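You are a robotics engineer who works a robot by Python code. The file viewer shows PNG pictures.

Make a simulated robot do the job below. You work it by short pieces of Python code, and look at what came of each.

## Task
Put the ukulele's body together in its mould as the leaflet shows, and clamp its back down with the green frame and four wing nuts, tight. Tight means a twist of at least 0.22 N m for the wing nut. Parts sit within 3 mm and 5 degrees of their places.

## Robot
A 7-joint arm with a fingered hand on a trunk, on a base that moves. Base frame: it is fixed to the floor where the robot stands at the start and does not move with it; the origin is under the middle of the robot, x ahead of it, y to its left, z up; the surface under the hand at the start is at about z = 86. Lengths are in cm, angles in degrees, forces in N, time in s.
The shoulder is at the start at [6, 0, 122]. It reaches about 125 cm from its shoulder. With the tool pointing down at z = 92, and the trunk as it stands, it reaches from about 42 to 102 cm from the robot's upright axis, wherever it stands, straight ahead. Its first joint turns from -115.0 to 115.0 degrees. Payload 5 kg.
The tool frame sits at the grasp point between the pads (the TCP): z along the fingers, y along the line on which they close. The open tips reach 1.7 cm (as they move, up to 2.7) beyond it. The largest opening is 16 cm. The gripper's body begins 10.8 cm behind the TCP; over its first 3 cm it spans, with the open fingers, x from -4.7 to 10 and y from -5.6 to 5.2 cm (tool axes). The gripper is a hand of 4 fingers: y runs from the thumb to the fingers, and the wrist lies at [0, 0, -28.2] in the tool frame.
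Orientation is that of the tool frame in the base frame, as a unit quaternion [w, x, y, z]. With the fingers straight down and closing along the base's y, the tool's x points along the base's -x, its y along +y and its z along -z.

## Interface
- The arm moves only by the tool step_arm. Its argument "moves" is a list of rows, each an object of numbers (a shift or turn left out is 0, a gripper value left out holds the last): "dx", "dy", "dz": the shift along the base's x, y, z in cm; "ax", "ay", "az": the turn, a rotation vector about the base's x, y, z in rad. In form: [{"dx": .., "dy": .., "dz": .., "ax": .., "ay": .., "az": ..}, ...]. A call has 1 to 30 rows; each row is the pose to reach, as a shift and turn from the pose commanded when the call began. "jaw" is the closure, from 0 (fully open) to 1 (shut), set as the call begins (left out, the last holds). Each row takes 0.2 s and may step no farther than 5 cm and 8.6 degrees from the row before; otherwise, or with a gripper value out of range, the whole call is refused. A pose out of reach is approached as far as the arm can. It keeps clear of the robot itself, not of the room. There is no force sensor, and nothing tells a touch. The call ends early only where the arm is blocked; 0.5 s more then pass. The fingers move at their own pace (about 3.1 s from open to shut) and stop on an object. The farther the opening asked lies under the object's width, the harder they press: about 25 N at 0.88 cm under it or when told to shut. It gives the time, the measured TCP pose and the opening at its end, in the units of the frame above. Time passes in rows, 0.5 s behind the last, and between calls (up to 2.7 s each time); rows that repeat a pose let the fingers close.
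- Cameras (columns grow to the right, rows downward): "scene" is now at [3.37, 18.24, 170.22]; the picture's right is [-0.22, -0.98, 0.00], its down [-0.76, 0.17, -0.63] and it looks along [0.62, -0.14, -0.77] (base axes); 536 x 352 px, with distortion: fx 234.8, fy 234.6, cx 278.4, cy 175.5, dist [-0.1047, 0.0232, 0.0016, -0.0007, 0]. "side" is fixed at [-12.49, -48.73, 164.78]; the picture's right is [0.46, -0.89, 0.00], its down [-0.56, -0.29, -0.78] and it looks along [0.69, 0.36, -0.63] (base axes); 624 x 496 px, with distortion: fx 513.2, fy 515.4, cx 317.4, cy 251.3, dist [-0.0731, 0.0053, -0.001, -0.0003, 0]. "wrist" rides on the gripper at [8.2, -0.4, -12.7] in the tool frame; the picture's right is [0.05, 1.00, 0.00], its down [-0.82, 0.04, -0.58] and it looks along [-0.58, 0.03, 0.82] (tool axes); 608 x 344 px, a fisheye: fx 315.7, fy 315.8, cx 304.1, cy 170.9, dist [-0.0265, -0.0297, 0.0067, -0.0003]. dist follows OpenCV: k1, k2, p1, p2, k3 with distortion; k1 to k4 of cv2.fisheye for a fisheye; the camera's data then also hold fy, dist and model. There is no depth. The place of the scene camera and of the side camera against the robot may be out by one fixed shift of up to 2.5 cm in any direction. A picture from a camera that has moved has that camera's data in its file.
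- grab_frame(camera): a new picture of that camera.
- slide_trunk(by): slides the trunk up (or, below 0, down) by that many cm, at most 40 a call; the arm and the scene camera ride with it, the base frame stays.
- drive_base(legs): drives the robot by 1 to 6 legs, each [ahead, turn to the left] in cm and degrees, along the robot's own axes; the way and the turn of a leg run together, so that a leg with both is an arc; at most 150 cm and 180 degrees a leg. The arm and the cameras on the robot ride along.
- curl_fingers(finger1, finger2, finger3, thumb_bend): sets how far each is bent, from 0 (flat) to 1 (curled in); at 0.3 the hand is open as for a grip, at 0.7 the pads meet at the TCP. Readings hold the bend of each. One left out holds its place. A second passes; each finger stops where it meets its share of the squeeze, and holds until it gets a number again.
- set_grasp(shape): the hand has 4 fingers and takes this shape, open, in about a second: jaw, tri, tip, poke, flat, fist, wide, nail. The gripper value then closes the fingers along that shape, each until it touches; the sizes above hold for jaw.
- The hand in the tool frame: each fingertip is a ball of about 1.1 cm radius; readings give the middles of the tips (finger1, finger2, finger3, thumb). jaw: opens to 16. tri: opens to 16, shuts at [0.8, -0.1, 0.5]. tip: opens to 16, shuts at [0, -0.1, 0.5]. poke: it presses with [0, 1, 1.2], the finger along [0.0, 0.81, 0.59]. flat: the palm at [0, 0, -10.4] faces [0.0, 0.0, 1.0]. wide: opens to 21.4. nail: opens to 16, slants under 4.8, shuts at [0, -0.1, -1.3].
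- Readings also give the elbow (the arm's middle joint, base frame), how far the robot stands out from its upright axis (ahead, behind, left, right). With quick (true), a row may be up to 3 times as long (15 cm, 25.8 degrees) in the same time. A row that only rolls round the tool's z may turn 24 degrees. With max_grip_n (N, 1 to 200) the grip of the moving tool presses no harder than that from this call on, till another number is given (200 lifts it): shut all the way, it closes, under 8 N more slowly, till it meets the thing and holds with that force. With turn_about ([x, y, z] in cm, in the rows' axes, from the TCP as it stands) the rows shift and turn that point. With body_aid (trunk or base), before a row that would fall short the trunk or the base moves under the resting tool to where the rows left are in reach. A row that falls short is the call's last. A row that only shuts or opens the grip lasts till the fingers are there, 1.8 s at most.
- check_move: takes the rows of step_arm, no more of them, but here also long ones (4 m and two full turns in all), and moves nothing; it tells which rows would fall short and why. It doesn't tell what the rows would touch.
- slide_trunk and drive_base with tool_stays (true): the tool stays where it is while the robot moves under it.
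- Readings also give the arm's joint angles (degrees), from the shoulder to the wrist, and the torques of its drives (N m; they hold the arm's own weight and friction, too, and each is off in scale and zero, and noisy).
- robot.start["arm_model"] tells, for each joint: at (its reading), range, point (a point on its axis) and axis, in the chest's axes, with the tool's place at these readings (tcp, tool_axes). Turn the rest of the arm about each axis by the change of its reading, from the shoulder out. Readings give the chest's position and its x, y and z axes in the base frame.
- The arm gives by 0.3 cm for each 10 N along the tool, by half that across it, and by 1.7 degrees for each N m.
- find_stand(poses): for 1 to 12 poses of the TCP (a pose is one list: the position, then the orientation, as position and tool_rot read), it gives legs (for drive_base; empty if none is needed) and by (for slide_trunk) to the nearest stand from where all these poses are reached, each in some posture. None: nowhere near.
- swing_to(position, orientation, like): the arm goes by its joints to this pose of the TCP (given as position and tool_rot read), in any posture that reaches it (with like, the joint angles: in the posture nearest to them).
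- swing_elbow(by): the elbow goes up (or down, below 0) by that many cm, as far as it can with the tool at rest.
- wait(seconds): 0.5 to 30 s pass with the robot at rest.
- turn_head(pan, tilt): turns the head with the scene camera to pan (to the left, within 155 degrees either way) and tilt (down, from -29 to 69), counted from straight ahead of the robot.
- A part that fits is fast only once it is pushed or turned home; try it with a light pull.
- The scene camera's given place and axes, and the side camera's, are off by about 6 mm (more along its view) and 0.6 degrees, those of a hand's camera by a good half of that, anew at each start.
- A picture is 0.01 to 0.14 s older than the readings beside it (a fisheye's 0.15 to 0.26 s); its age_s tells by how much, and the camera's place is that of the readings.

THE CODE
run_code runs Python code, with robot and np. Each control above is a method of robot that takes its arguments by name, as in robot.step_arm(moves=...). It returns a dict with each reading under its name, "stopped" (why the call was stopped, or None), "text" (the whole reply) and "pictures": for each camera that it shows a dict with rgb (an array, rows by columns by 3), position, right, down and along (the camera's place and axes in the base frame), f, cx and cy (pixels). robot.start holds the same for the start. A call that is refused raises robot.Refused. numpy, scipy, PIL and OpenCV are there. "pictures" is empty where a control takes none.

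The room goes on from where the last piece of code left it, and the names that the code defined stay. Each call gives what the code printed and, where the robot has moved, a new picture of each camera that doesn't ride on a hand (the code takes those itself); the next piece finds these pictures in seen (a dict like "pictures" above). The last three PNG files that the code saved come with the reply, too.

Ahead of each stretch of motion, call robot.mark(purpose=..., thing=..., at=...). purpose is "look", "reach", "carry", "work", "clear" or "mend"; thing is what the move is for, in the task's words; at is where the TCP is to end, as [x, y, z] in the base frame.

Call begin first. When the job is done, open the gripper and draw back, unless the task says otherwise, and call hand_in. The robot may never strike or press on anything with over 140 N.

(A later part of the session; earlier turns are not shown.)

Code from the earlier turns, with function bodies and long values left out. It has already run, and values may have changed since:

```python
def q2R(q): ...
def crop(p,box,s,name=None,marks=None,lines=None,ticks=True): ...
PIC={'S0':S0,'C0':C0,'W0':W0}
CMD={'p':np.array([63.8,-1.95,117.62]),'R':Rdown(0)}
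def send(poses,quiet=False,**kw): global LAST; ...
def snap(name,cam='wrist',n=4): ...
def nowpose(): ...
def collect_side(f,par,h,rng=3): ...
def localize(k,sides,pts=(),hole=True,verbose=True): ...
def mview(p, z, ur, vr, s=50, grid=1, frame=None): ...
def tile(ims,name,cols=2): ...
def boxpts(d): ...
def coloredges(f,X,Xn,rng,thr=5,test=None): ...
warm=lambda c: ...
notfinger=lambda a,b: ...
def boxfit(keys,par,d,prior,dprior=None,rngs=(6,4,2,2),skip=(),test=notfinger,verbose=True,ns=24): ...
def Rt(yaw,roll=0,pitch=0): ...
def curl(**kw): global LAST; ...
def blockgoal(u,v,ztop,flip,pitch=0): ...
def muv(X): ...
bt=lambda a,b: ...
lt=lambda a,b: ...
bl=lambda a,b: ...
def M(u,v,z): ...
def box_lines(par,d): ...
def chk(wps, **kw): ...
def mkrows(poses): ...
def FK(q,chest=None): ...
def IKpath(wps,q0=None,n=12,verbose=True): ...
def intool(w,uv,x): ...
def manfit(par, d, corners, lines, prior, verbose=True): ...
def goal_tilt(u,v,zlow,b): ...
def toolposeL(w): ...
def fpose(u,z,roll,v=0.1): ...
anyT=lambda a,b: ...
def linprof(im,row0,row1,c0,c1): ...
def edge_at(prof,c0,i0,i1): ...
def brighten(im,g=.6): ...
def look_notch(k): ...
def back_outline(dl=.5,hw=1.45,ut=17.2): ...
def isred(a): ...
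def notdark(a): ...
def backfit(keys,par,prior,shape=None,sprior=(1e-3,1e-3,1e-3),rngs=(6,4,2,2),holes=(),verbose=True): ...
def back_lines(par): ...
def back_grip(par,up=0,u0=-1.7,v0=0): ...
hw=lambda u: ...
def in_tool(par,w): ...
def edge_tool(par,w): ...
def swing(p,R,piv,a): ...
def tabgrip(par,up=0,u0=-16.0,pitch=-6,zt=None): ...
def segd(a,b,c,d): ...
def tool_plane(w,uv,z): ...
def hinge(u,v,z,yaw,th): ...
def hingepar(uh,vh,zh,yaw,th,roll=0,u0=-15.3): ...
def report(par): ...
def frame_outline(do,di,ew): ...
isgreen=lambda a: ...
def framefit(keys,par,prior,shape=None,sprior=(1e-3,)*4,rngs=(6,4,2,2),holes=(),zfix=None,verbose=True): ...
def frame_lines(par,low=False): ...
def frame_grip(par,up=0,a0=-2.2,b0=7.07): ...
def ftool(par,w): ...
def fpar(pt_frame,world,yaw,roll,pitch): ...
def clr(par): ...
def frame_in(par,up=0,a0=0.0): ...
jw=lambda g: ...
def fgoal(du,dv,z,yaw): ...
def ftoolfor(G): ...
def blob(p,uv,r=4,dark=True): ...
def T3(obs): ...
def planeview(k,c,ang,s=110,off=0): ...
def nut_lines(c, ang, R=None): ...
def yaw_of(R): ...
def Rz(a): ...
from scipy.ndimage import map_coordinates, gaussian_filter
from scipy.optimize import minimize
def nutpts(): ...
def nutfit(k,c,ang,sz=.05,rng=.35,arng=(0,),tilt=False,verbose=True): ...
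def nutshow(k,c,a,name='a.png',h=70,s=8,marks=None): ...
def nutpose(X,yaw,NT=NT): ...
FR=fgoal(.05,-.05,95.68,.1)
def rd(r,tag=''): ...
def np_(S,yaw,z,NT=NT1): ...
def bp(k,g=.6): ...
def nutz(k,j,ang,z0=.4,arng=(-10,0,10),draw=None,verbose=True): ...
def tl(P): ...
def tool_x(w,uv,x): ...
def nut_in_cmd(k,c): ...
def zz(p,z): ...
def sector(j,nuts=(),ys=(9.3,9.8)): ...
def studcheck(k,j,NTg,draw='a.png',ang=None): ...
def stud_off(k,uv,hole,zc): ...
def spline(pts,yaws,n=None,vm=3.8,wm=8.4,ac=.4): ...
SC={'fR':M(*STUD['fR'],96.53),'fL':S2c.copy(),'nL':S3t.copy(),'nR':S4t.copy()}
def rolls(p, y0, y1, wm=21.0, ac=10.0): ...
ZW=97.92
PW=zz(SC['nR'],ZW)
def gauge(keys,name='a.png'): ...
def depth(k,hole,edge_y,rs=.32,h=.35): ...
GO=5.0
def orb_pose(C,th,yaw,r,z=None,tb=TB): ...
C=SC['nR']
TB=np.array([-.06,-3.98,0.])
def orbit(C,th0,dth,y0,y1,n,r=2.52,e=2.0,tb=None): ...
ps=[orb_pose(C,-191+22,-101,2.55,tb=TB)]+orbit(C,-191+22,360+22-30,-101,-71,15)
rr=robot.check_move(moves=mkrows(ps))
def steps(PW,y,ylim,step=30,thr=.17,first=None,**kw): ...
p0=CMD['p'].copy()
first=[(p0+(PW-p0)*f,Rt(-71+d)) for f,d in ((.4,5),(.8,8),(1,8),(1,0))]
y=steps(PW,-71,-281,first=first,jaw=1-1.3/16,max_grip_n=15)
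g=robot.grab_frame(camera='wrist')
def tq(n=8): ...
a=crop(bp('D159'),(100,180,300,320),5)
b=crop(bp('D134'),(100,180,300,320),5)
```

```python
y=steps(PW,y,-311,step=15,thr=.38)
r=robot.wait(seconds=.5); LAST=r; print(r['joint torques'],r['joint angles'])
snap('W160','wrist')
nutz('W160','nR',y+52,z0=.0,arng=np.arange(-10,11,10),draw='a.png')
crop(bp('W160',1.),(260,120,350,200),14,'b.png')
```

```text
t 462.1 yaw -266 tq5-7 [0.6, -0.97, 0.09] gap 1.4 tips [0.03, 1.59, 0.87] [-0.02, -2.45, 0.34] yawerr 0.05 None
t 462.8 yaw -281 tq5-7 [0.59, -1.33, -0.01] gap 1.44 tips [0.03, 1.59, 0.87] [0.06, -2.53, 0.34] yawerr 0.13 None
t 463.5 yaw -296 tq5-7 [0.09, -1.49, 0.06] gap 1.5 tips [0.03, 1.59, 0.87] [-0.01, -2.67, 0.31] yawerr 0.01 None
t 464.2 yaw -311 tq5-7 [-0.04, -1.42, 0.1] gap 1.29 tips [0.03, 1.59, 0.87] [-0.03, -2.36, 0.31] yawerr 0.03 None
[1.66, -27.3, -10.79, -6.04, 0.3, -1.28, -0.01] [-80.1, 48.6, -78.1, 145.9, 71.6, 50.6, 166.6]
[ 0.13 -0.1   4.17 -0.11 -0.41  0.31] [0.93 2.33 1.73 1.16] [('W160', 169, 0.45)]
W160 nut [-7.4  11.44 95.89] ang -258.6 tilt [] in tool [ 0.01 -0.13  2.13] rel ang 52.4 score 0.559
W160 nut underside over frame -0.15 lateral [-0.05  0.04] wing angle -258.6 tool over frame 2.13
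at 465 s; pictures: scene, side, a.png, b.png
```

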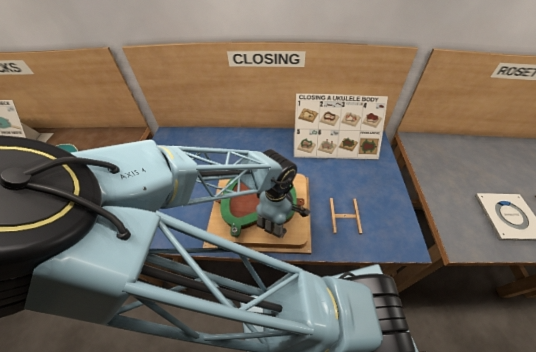

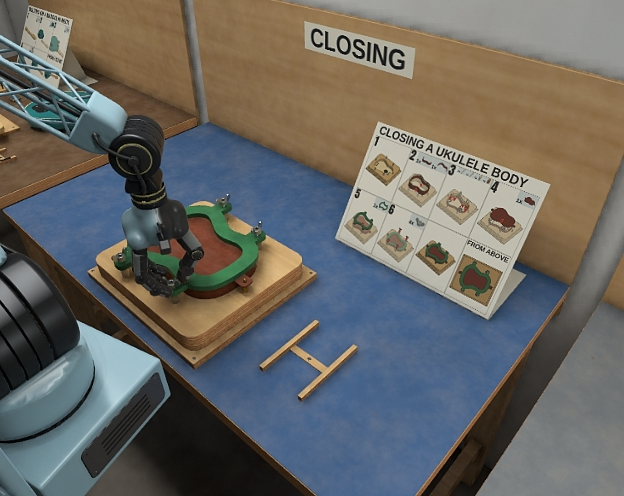

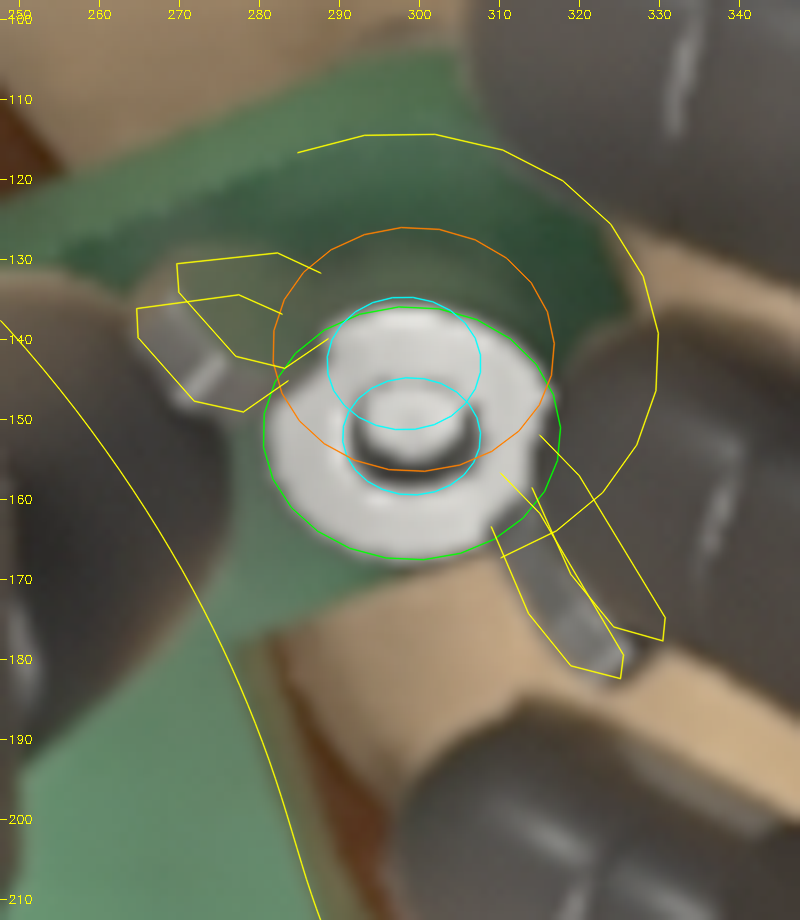

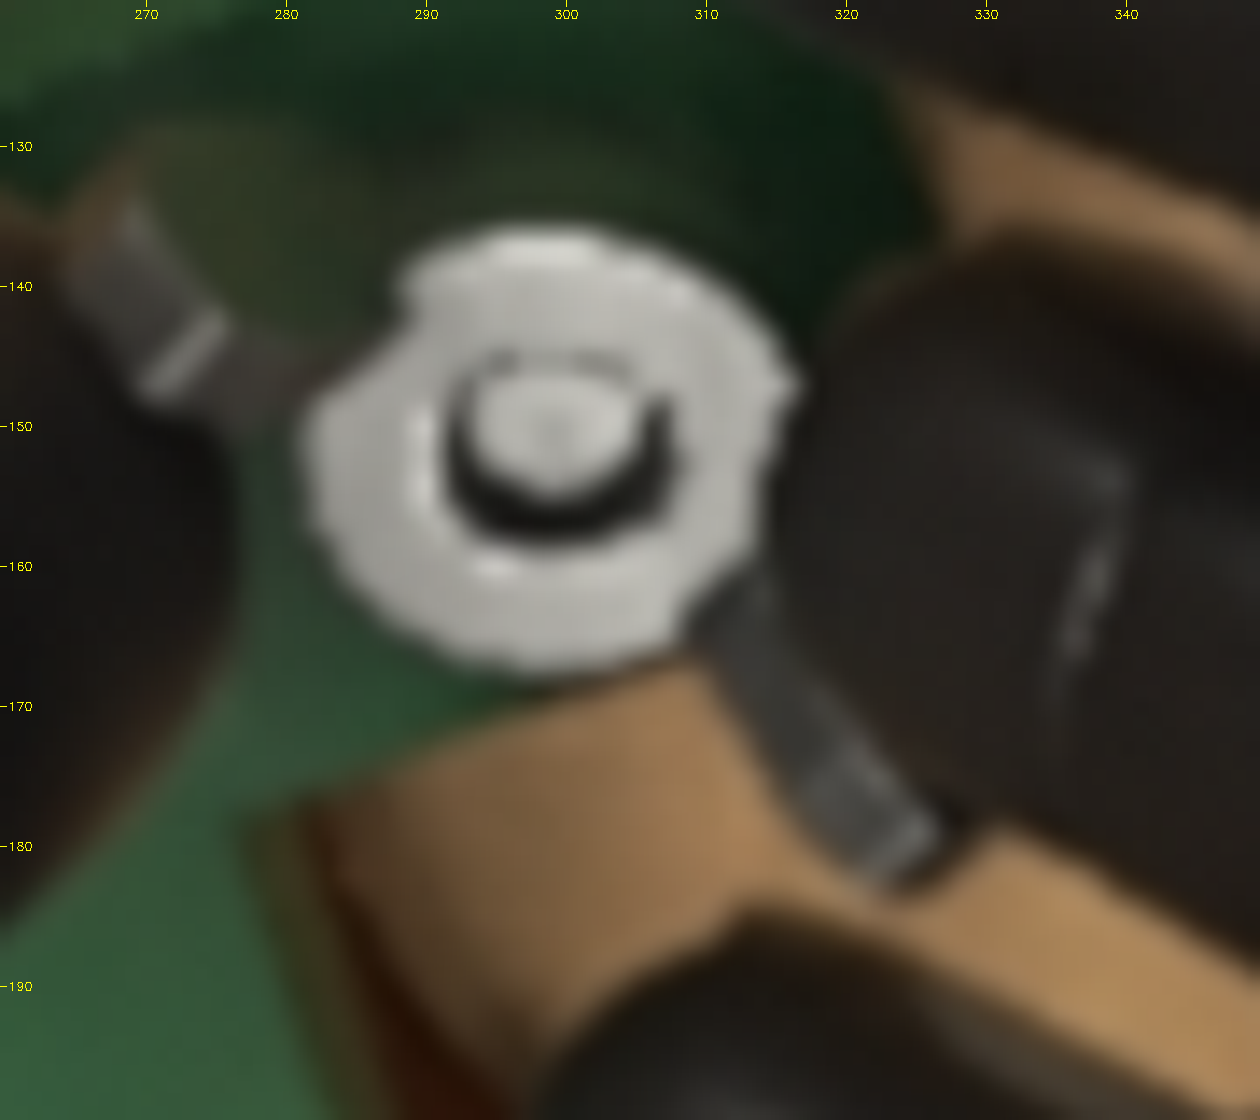

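```python
snap('D160','side',n=8)
from scipy.ndimage import shift as ndshift
def regshift(a,b,box):
    A=PIC[a]['rgb'].astype(float); B=PIC[b]['rgb'].astype(float)
    G=lambda I:gaussian_filter((I[...,1]-I[...,0])/(I.sum(-1)+30),.7)
    A,B=G(A),G(B); x0,y0,x1,y1=box
    o=minimize(lambda v:np.mean((ndshift(A[y0-4:y1+4,x0-4:x1+4],v[::-1],order=3)[4:-4,4:-4]-B[y0:y1,x0:x1])**2)*1e5,[0.05,0.05],method='Nelder-Mead',options=dict(initial_simplex=[[0,0],[.5,0],[0,.5]]))
    return o.x.round(2),round(o.fun,2)
boxes={'far-left band':(196,200,214,214),'fL ear':(221,205,234,216),'fR ear':(259,228,268,243),'neck band':(215,262,236,290),'nL ear':(110,263,126,273)}
for n,b in boxes.items(): print(n,regshift('D137','D160',b),regshift('D159','D160',b))
a=crop(bp('D160'),(100,180,300,320),5); b=crop(bp('D159'),(100,180,300,320),5); tile([a,b],'a.png',cols=1)
print(depth('W160',(299.2,151.8),155.0,.33,h=0))
```

```text
far-left band (array([ 0.03, -0.04]), np.float64(0.92)) (array([-0.02,  0.08]), np.float64(53.34))
fL ear (array([-0.02,  0.11]), np.float64(8.8)) (array([ 0.02, -0.  ]), np.float64(0.31))
fR ear (array([-1.77,  2.77]), np.float64(1069.0)) (array([-0.03, -0.01]), np.float64(0.17))
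neck band (array([-0.06,  0.03]), np.float64(0.77)) (array([ 0.07, -0.04]), np.float64(0.41))
nL ear (array([ 0.1 , -0.61]), np.float64(31.63)) (array([0.09, 0.05]), np.float64(0.72))
(np.float64(0.21849898369100815), array([ 0.08, -0.12,  0.97]))
at 465 s; pictures: a.png
```

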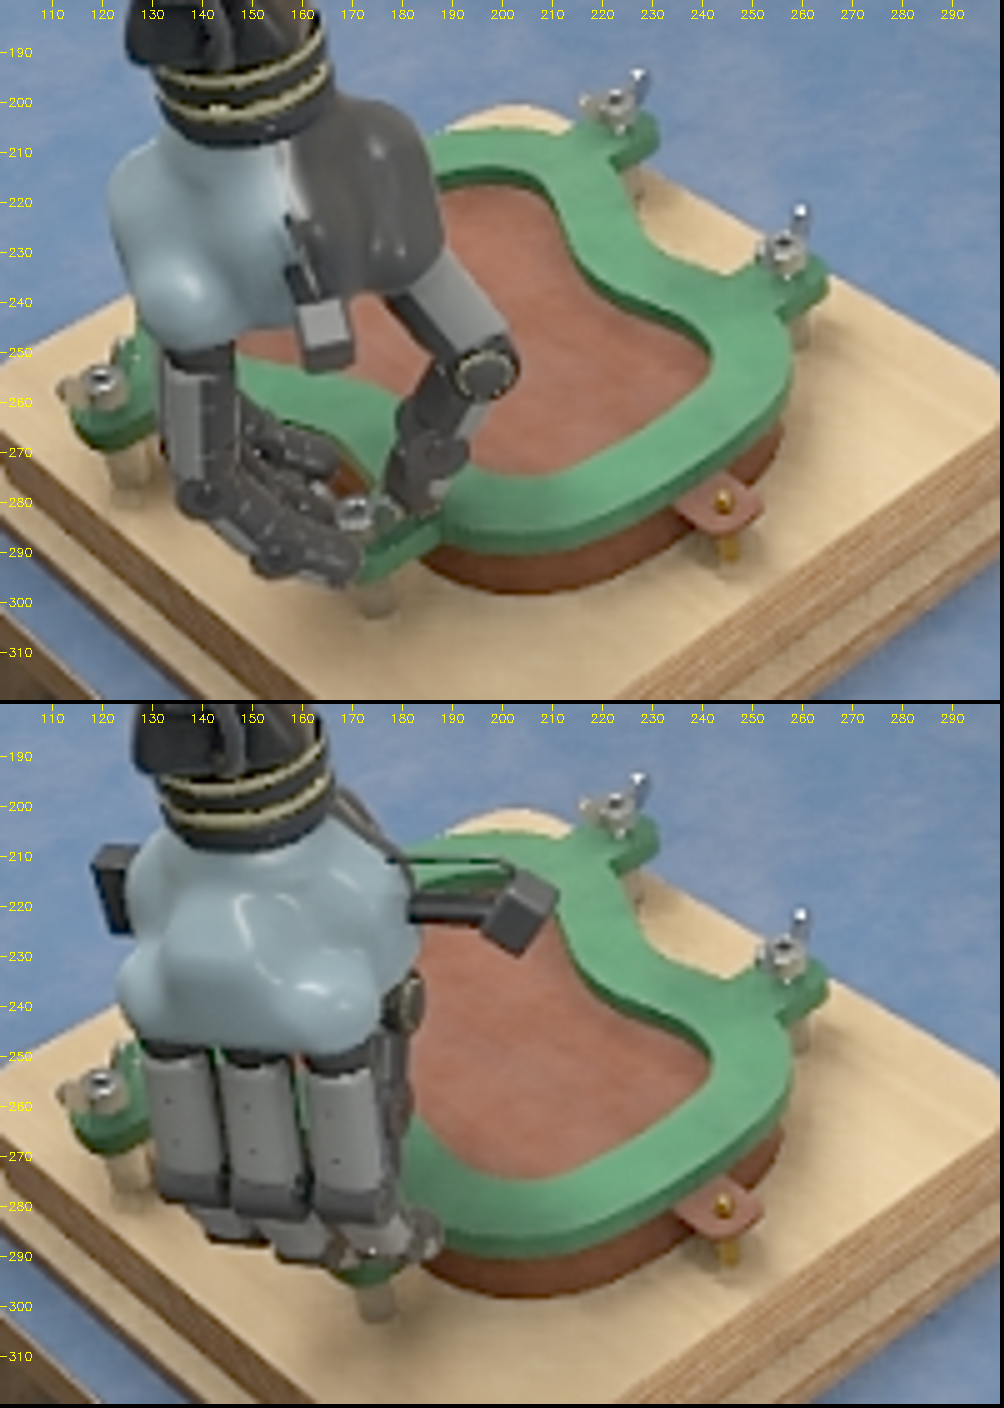

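```python
ps=[(PW,Rt(-309))]+rolls(PW,-309,-122,wm=21,ac=7)
r=send(ps,jaw=1-4.7/16)
first=[(PW,Rt(-122)),(PW,Rt(-122)),(PW,Rt(-124)),(PW,Rt(-131))]
y=steps(PW,-131,-311,step=20,thr=.3,first=first,jaw=1-1.4/16)
r=robot.wait(seconds=.5); LAST=r; print(r['joint torques'],r['joint angles'])
snap('W161','wrist')
nutz('W161','nR',y+52,z0=.0,arng=np.arange(-10,11,10),draw='a.png')
crop(bp('W161',1.),(260,120,350,200),14,'b.png')
snap('D161','side',n=8)
for n,b in boxes.items(): print(n,regshift('D160','D161',b))
```

```text
t 467.7 pos [41.18  9.39 97.94] err [-0.09  0.17  0.02] roterr [0.2  0.11 0.31] gap 4.55 stopped None
   q [-55.1, 22.2, -44.6, 145.8, 41.9, 23.8, 5.3] tau [-0.18, -23.55, -2.76, -7.18, 0.04, -0.1, -0.01]
   tips [[3.0, 3.39, 0.66], [-0.03, 3.44, 0.68], [-3.01, 3.37, 0.64], [0.02, -3.64, 0.36]] bend [0.58, 0.58, 0.58, 0.59]
t 470.4 yaw -151 tq5-7 [0.22, -0.62, 0.03] gap 1.62 tips [-0.07, 1.8, 0.6] [0.02, -1.93, 0.35] yawerr -0.29 None
t 471.1 yaw -171 tq5-7 [0.16, -0.73, -0.08] gap 1.53 tips [-0.07, 1.8, 0.6] [-0.04, -1.8, 0.26] yawerr -0.17 None
t 471.7 yaw -191 tq5-7 [-0.01, -0.5, -0.14] gap 1.49 tips [-0.07, 1.8, 0.6] [0.05, -1.88, 0.3] yawerr -0.36 None
t 472.4 yaw -211 tq5-7 [-0.13, -0.87, -0.07] gap 1.55 tips [-0.07, 1.8, 0.6] [-0.02, -1.98, 0.4] yawerr -0.10 None
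t 473.1 yaw -231 tq5-7 [-0.29, -0.71, -0.01] gap 1.49 tips [-0.07, 1.8, 0.6] [-0.05, -1.86, 0.27] yawerr 0.07 None
t 474.0 yaw -251 tq5-7 [-0.06, -0.09, 0.07] gap 1.47 tips [-0.01, 1.84, 0.72] [-0.06, -1.93, 0.41] yawerr -0.04 None
t 474.6 yaw -271 tq5-7 [-0.4, -0.43, -0.08] gap 1.47 tips [-0.01, 1.84, 0.72] [-0.06, -1.93, 0.41] yawerr -0.13 None
t 475.2 yaw -291 tq5-7 [-0.64, -0.66, 0.04] gap 1.5 tips [0.01, 1.9, 0.72] [-0.06, -1.93, 0.41] yawerr -0.19 None
t 475.8 yaw -311 tq5-7 [-0.69, -0.1, 0.19] gap 1.58 tips [-0.08, 1.97, 0.7] [-0.01, -2.05, 0.44] yawerr 0.39 None
[0.9, -27.48, -8.66, -2.17, -0.43, 0.02, 0.21] [-80.0, 49.0, -78.2, 145.9, 72.3, 50.7, 165.6]
[ 0.21  0.18  4.23  0.12 -0.29  0.25] [0.93 2.33 1.73 1.16] [('W161', 182, 0.48)]
W161 nut [-7.39 11.73 95.96] ang -257.9 tilt [] in tool [0.13 0.14 2.11] rel ang 52.6 score 0.616
W161 nut underside over frame -0.21 lateral [-0.08  0.06] wing angle -257.9 tool over frame 2.10
far-left band (array([ 0.01, -0.  ]), np.float64(0.13))
fL ear (array([0.04, 0.  ]), np.float64(1.74))
fR ear (array([-0.  , -0.02]), np.float64(0.37))
neck band (array([-0.03,  0.05]), np.float64(0.77))
nL ear (array([ 0.02, -0.04]), np.float64(0.75))
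at 476 s; pictures: scene, side, a.png, b.png
```

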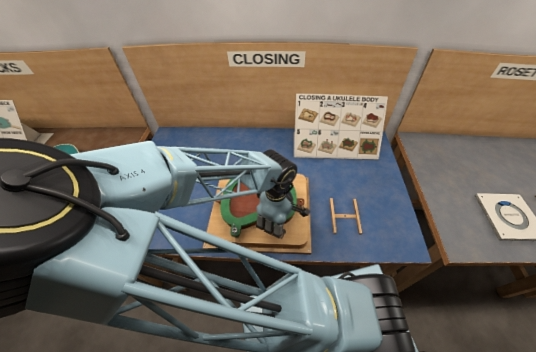

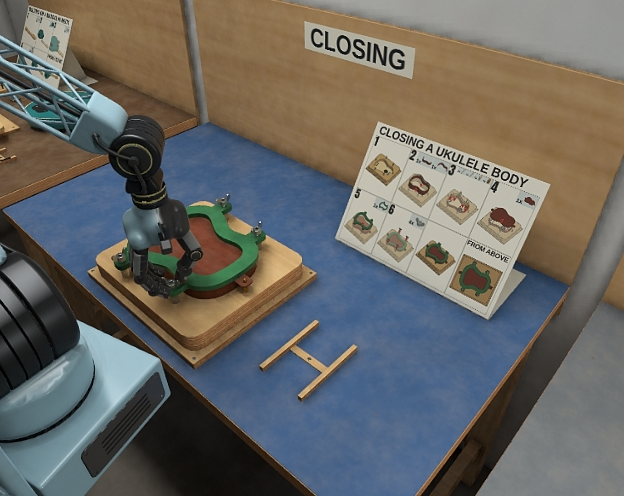

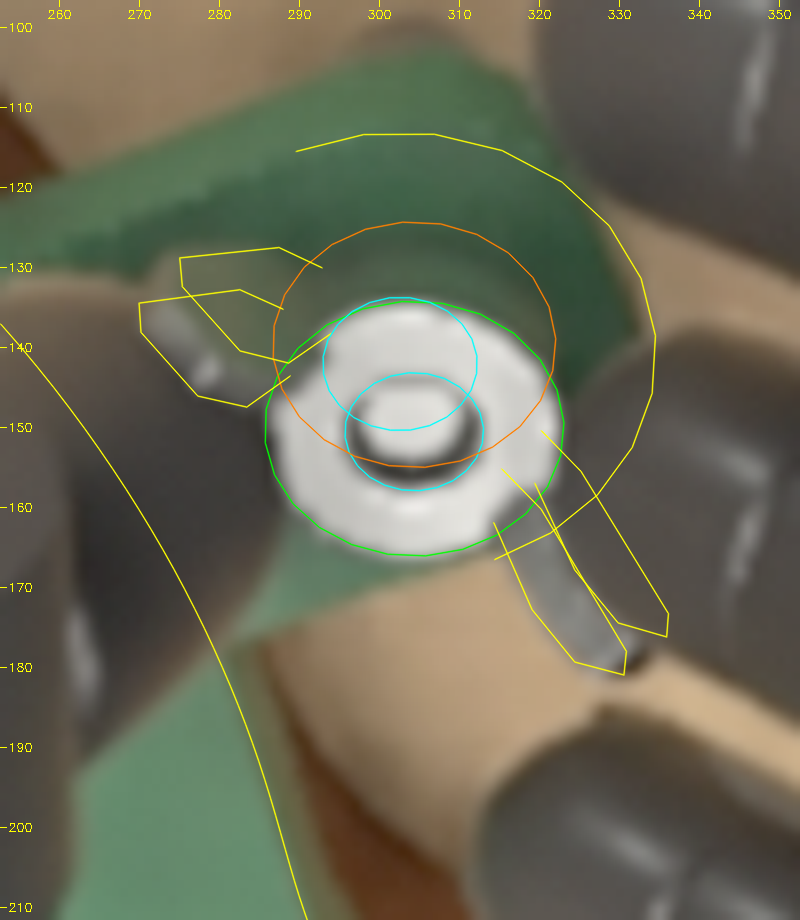

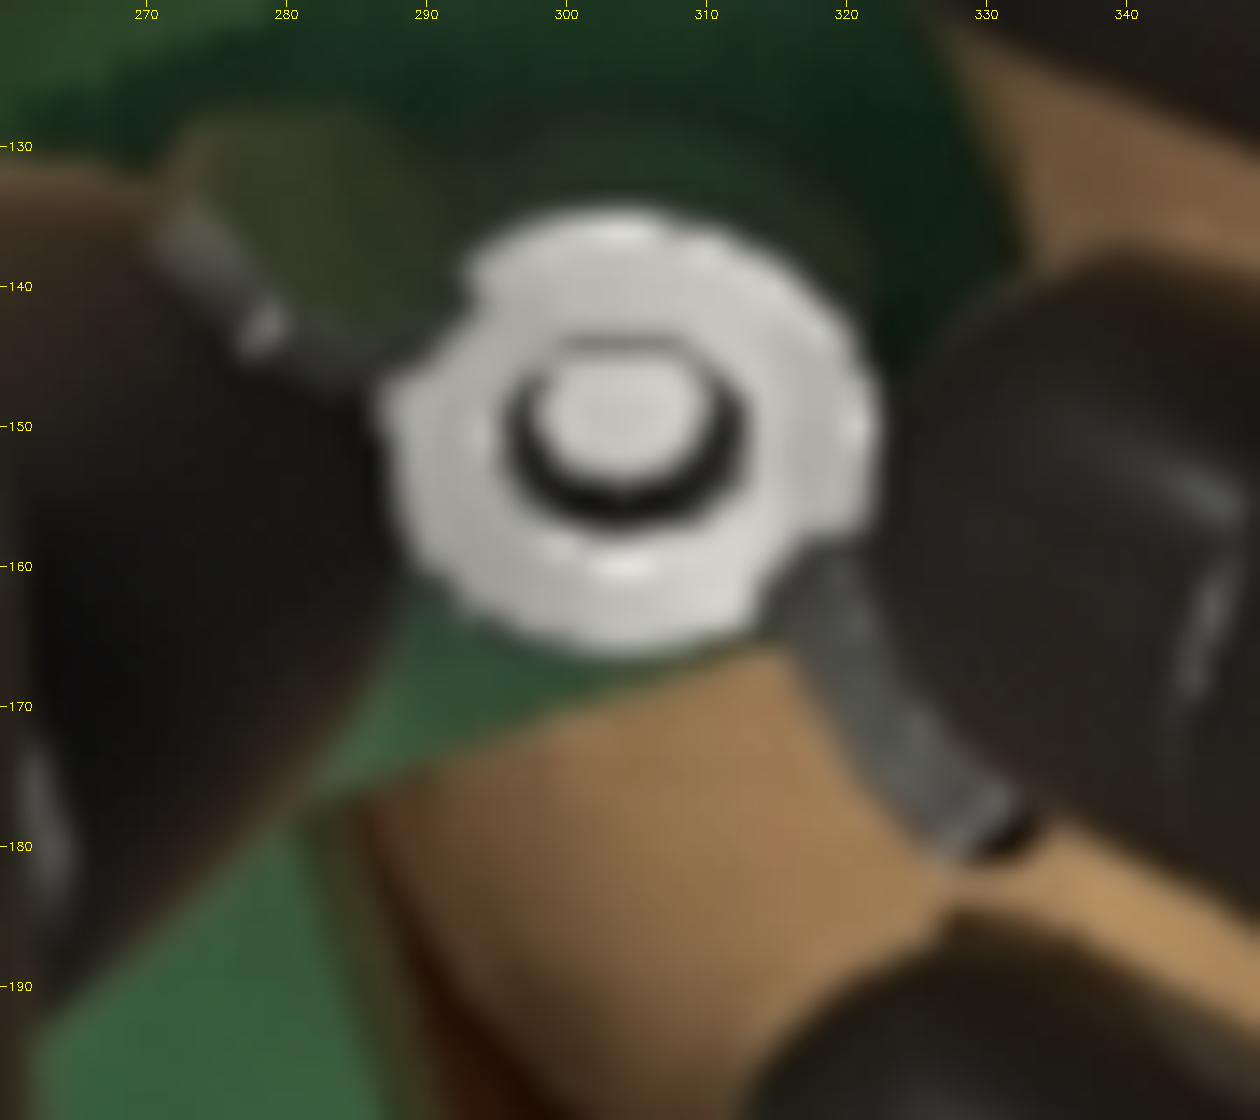

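```python
ps=[(PW,Rt(-307))]+rolls(PW,-307,-116,wm=21,ac=7)
r=send(ps,jaw=1-4.7/16)
first=[(PW,Rt(-116)),(PW,Rt(-116)),(PW,Rt(-120)),(PW,Rt(-131))]
y=steps(PW,-131,-211,step=12,thr=.44,first=first,jaw=1-1.4/16)
for i in range(2):
    r=robot.wait(seconds=.5); LAST=r; print(r['joint torques'],r['finger_gap'])
snap('W162','wrist')
nutz('W162','nR',y+54,z0=.0,arng=np.arange(-10,11,10),draw='a.png')
crop(bp('W162',.8),(240,100,370,210),11,'b.png')
snap('D162','side',n=8)
for n,b in boxes.items(): print(n,regshift('D160','D162',b))
```

```text
t 479.3 pos [41.37  9.1  97.92] err [ 0.1  -0.12  0.  ] roterr [-0.1  -0.06  0.17] gap 4.66 stopped None
   q [-53.5, 21.8, -42.7, 145.9, 40.5, 22.7, 0.8] tau [0.5, -23.26, -3.44, -6.8, -0.05, -0.07, 0.07]
   tips [[3.03, 3.42, 0.51], [0.02, 3.41, 0.61], [-2.97, 3.4, 0.58], [0.06, -3.61, 0.41]] bend [0.58, 0.58, 0.58, 0.59]
t 481.8 yaw -143 tq5-7 [0.41, -0.56, 0.33] gap 1.38 tips [-0.01, 1.91, 0.7] [0.02, -1.92, 0.37] yawerr 0.30 None
t 482.3 yaw -155 tq5-7 [0.53, -1.1, 0.5] gap 1.4 tips [0.0, 2.01, 0.69] [-0.07, -2.06, 0.41] yawerr 0.77 None
[0.5, -22.41, -4.39, -8.2, 0.52, -0.86, 0.35] 1.3
[1.07, -22.44, -4.43, -7.98, 0.51, -0.82, 0.41] 1.3
[-0.01  0.13  3.98  0.4  -0.69  0.06] [0.93 2.33 1.73 1.16] [('W162', 82, 0.38)]
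W162 nut [-7.68 11.61 95.63] ang -99.9 tilt [] in tool [-0.    0.15  2.36] rel ang 54.2 score 0.421
W162 nut underside over frame 0.24 lateral [-0.01  0.01] wing angle -99.9 tool over frame 2.37
far-left band (array([0., 0.]), np.float64(0.15))
fL ear (array([ 0.02, -0.03]), np.float64(1.72))
fR ear (array([ 0.01, -0.  ]), np.float64(0.25))
neck band (array([0.06, 0.05]), np.float64(1.51))
nL ear (array([0.11, 0.04]), np.float64(1.25))
at 483 s; pictures: scene, side, a.png, b.png
```

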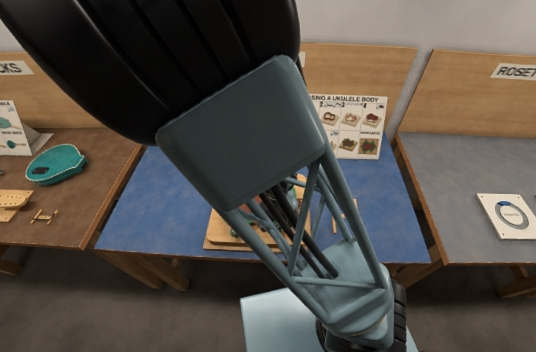

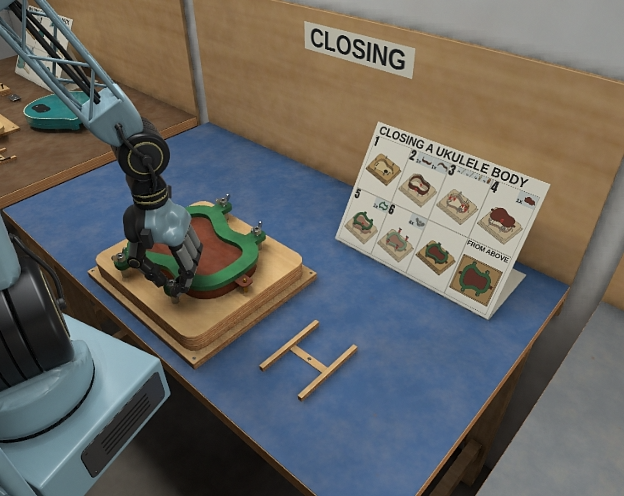

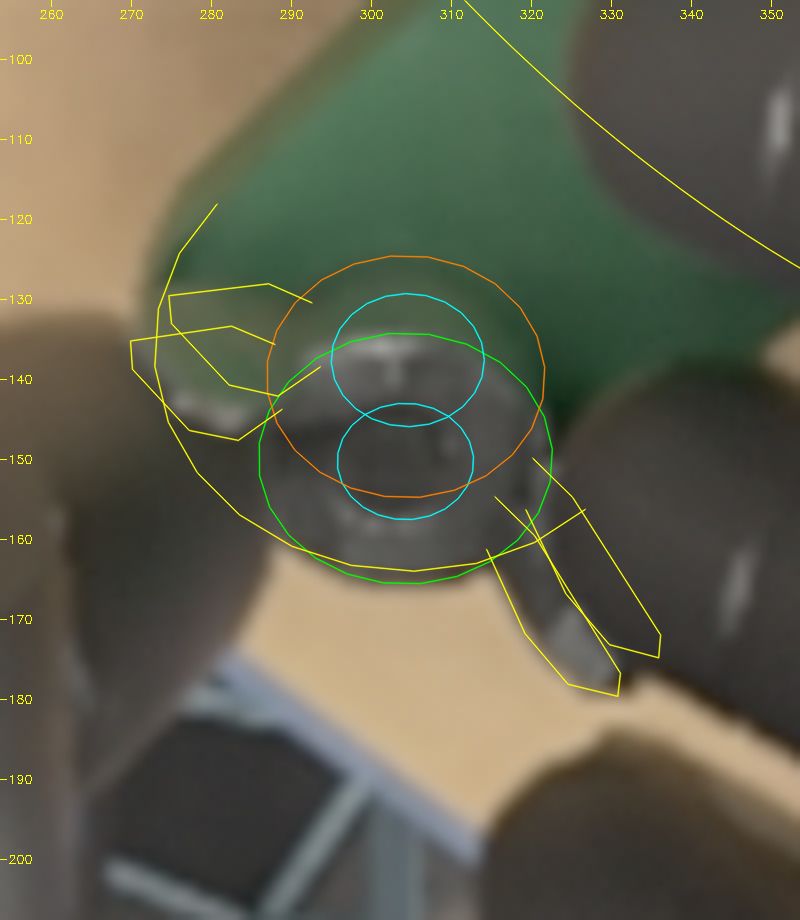

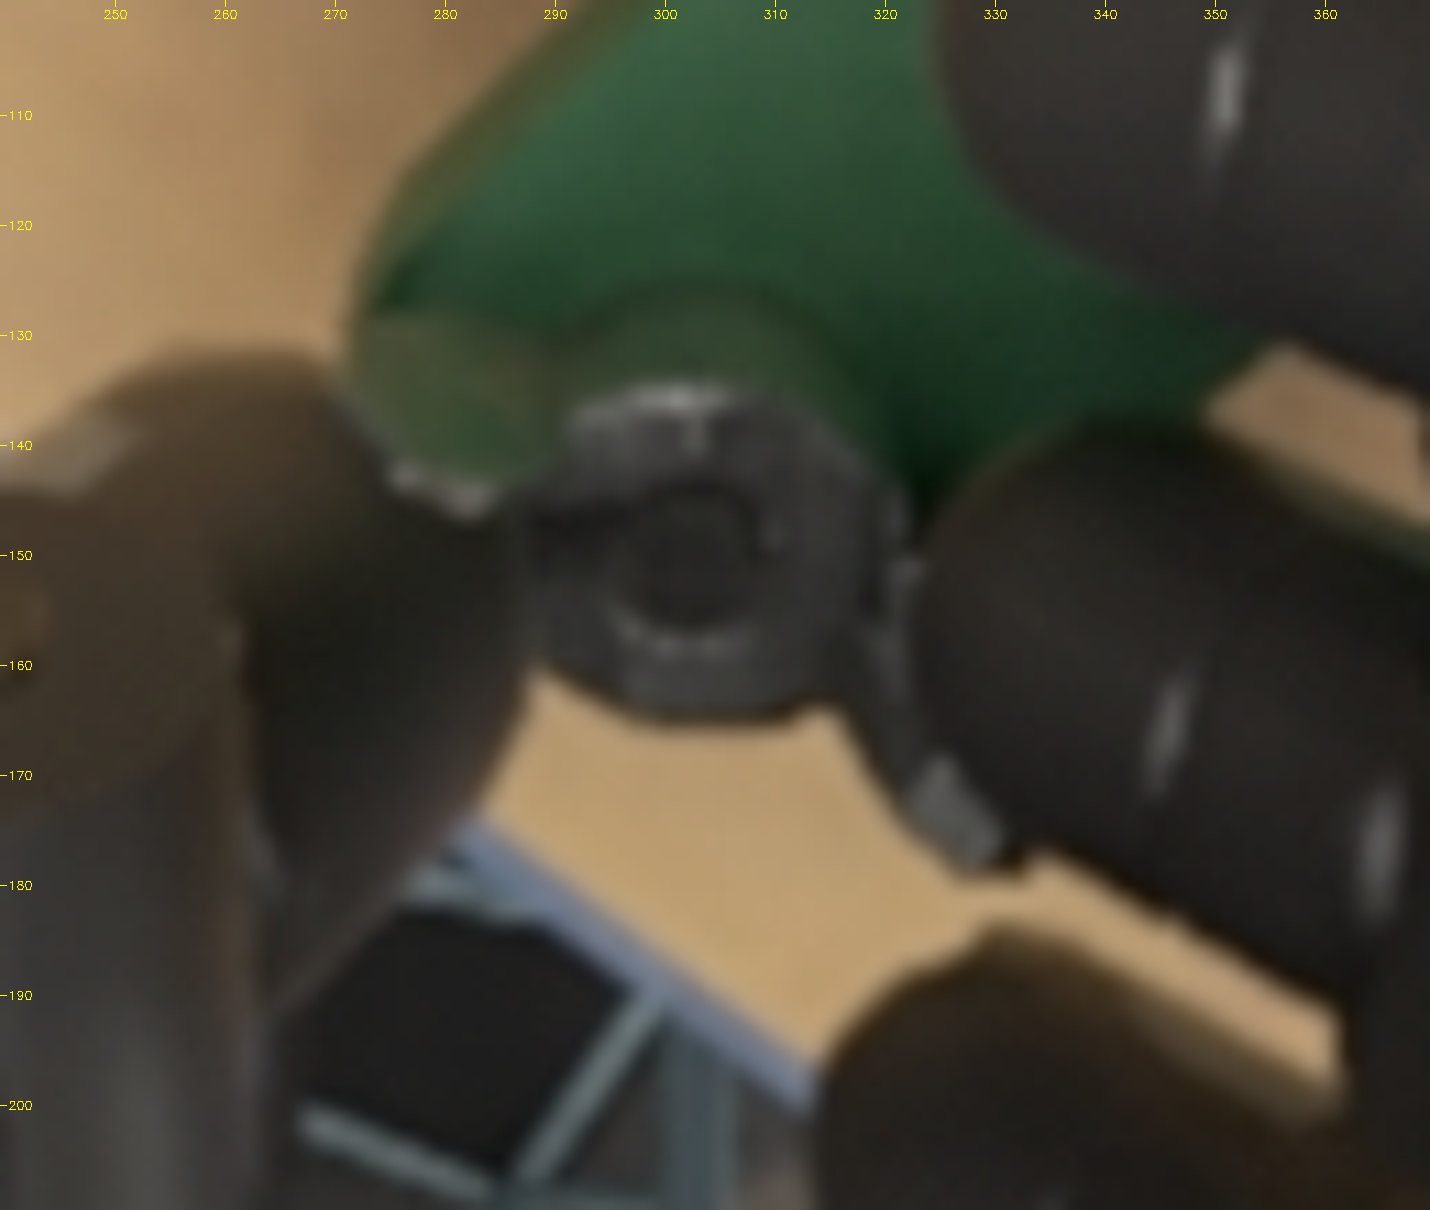

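```python
ZH=100.6
YO=-30
ph=zz(SC['fL'],ZH)
robot.mark(purpose='reach',thing='wing nut',at=list(np.round(zz(ph,ZW),1)))
ps=[(PW,Rt(-149)),(zz(PW,98.3),Rt(-143))]
CMD0=dict(CMD); CMD['p']=ps[-1][0]; 
ps+=spline([zz(PW,98.3),zz(PW,100.2)+[.3,.1,0],zz((PW+ph)/2,101.5),ph],[-143,-138,-85,YO])
CMD['p']=CMD0['p']
rr=robot.check_move(moves=mkrows(ps)); print(len(ps),rr['text'][:200]); print([p.round(1) for p,R in ps[:6]])
assert 'every row' in rr['text']
r=send(ps+[ps[-1]]*2,jaw=1-GO/16)
snap('W163','wrist')
nutz('W163','fL',-24,z0=.5,arng=np.arange(-15,16,5),draw='a.png')
crop(bp('W163',1.),(275,105,330,155),22,'b.png')
```

```text
18 every row is in reach
fingertips at the last pose, as now bent (base frame): [[68.0, 19.9, 99.9], [70.7, 18.5, 99.9], [73.2, 16.8, 99.9], [68.7, 15.1, 100.2]]
[array([41.3,  9.2, 97.9]), array([41.3,  9.2, 98.3]), array([41.4,  9.3, 99.2]), array([ 41.8,   9.4, 100.3]), array([ 43. ,   9.7, 100.7]), array([ 45. ,  10.3, 101. ])]
t 487.5 pos [ 69.81  16.8  100.57] err [ 0.11  0.04 -0.03] roterr [-0.28 -0.16 -0.38] gap 4.76 stopped None
   q [-32.2, 37.1, -23.3, 103.7, 20.1, 43.3, -61.1] tau [0.38, -45.21, -4.04, -12.38, 0.03, -0.15, 0.04]
   tips [[2.99, 3.65, 0.65], [0.04, 3.6, 0.72], [-2.94, 3.51, 0.7], [0.01, -3.72, 0.54]] bend [0.57, 0.57, 0.57, 0.58]
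[ 0.08 -0.07  4.13 -0.52  0.04  0.08] [0.93 2.33 1.73 1.16] [('W163', 130, 0.47)]
W163 nut [  7.04 -13.88  96.38] ang -20.4 tilt [] in tool [0.16 0.08 4.27] rel ang 10.0 score 0.513
W163 nut underside over frame 0.15 lateral [-0. -0.] wing angle -20.4 tool over frame 4.78
at 487 s; pictures: scene, side, a.png, b.png
```

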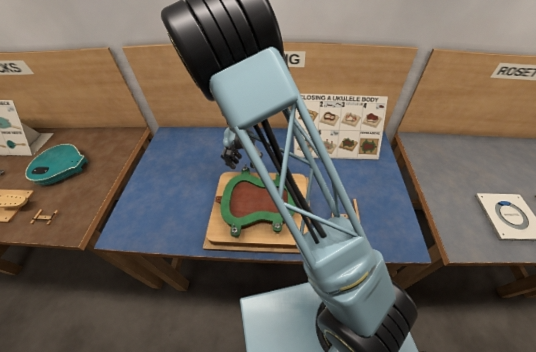

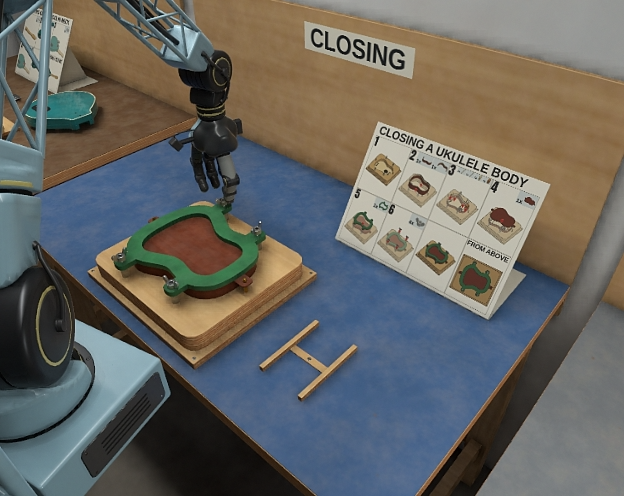

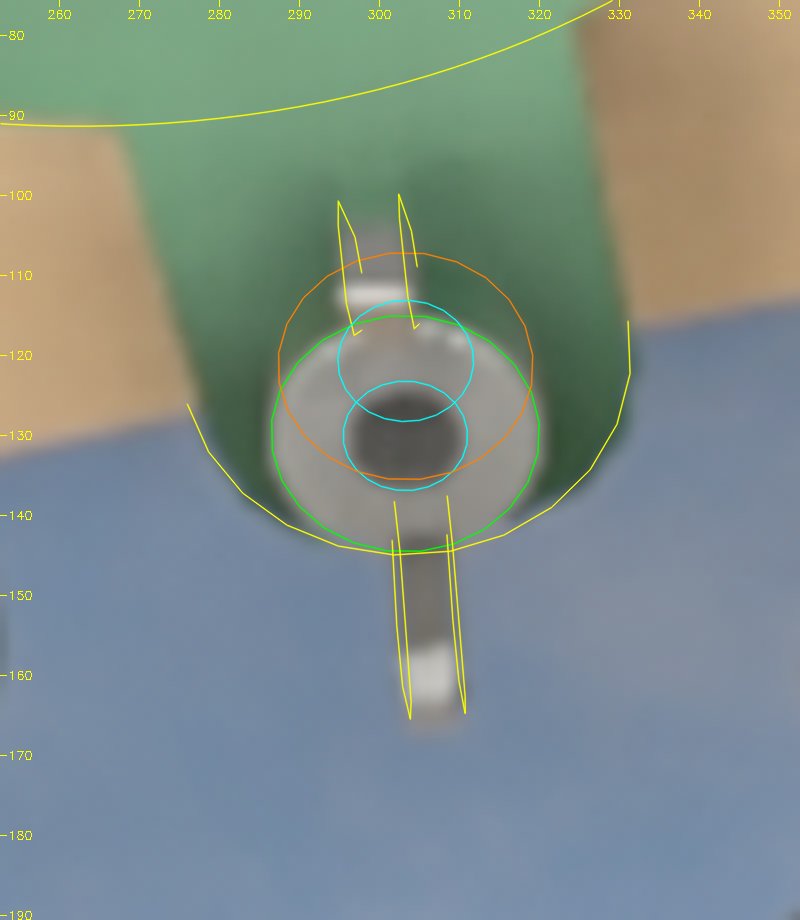

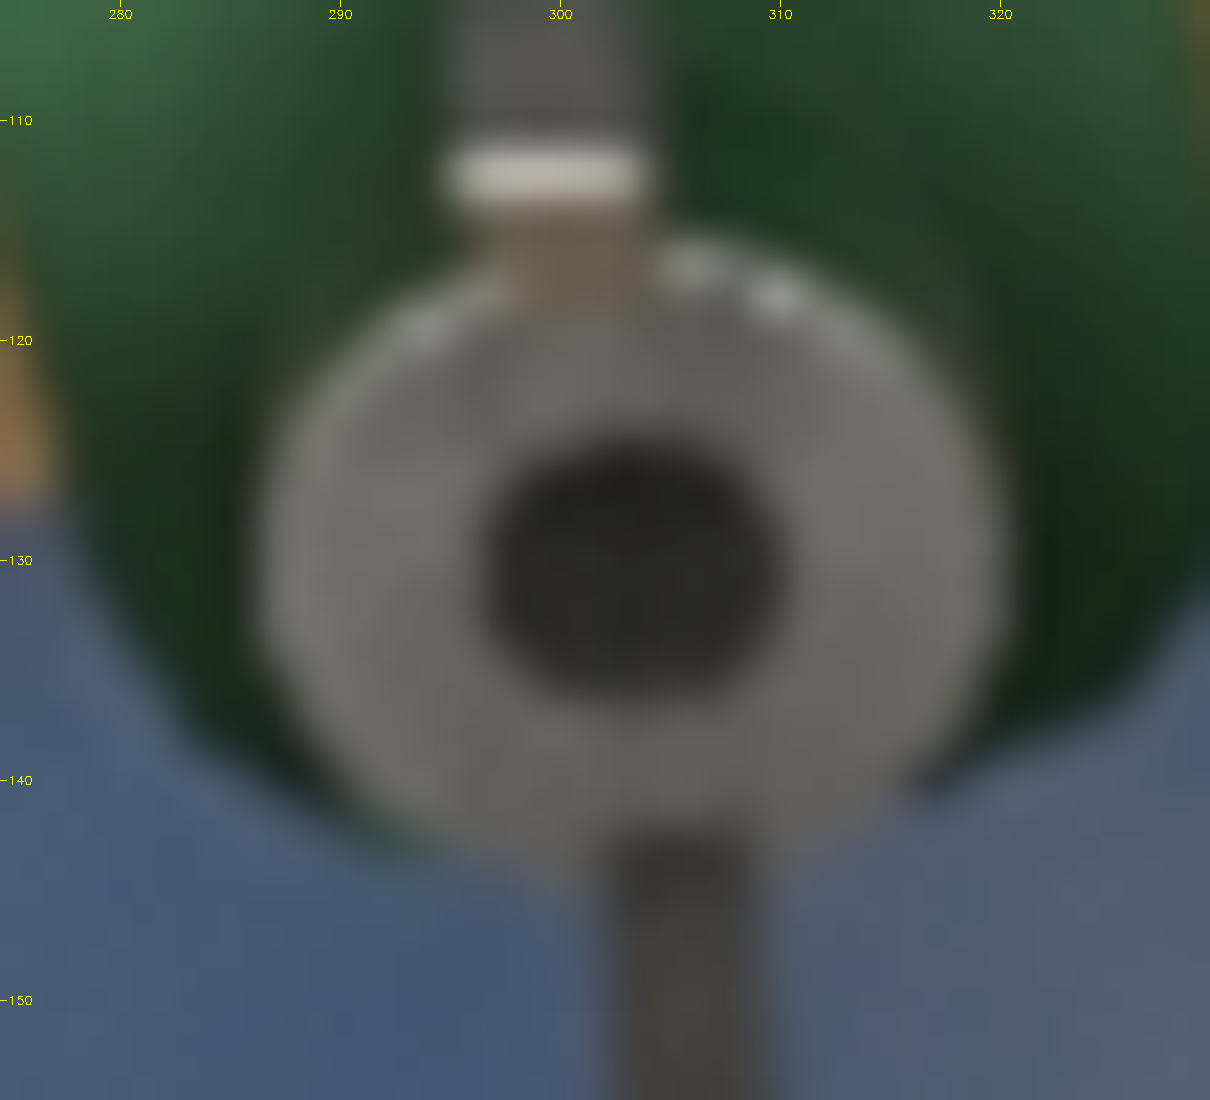

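```python
SC['fL']=np.array([69.62,16.78,96.53]); C=SC['fL']
TB=np.array([0,-3.8,0.])
th0=38
p0,R0=orb_pose(C,th0,YO,2.6,tb=TB)
ps=spline([CMD['p'],zz(p0+(CMD['p']-p0)*.15,100.4),zz(p0,99.3),p0],[YO]*4,vm=2.2,ac=.6)
n0=len(ps)
ps+=orbit(C,th0,th0+480,YO,YO,19,tb=TB)
rr=robot.check_move(moves=mkrows(ps)); print(n0,len(ps),rr['text'][:100]); print([ (p+R@TB-C).round(1).tolist() for p,R in ps[:n0]])
assert 'every row' in rr['text'] and len(ps)<30
robot.mark(purpose='work',thing='wing nut',at=list(np.round(ps[-1][0],1)))
r=send(ps+[ps[-1]])
snap('W164','wrist')
nutz('W164','fL',-120-31,z0=.3,arng=np.arange(-20,21,10),draw='a.png')
crop(bp('W164',1.),(245,125,315,185),18,'b.png')
```

```text
5 24 every row is in reach
fingertips at the last pose, as now bent (base frame): [[69.5, 22.6, 97.2], [7
[[-1.3, -2.6, 4.1], [0.1, -0.8, 4.0], [1.5, 0.9, 3.9], [2.0, 1.6, 2.2], [2.0, 1.6, 1.4]]
t 492.9 pos [70.33 17.87 97.81] err [ 0.07 -0.02 -0.11] roterr [-0.25 -0.05  0.2 ] gap 5.18 stopped None
   q [-31.8, 39.8, -21.9, 102.8, 20.8, 41.3, -61.2] tau [-0.34, -46.91, -2.37, -12.79, 0.43, -0.11, -0.03]
   tips [[2.99, 3.65, 0.65], [0.04, 3.6, 0.72], [-2.94, 3.51, 0.7], [0.0, -4.16, 0.43]] bend [0.57, 0.57, 0.57, 0.56]
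[ 0.1  -0.1   4.13 -0.25 -0.05  0.  ] [0.93 2.33 1.73 1.16] [('W164', 102, 0.5)]
W164 nut [  7.13 -13.93  96.22] ang -141.1 tilt [] in tool [ 0.01 -1.11  1.65] rel ang 68.7 score 0.456
W164 nut underside over frame 0.10 lateral [-0.01 -0.01] wing angle -141.1 tool over frame 1.96
at 493 s; pictures: scene, side, a.png, b.png
```

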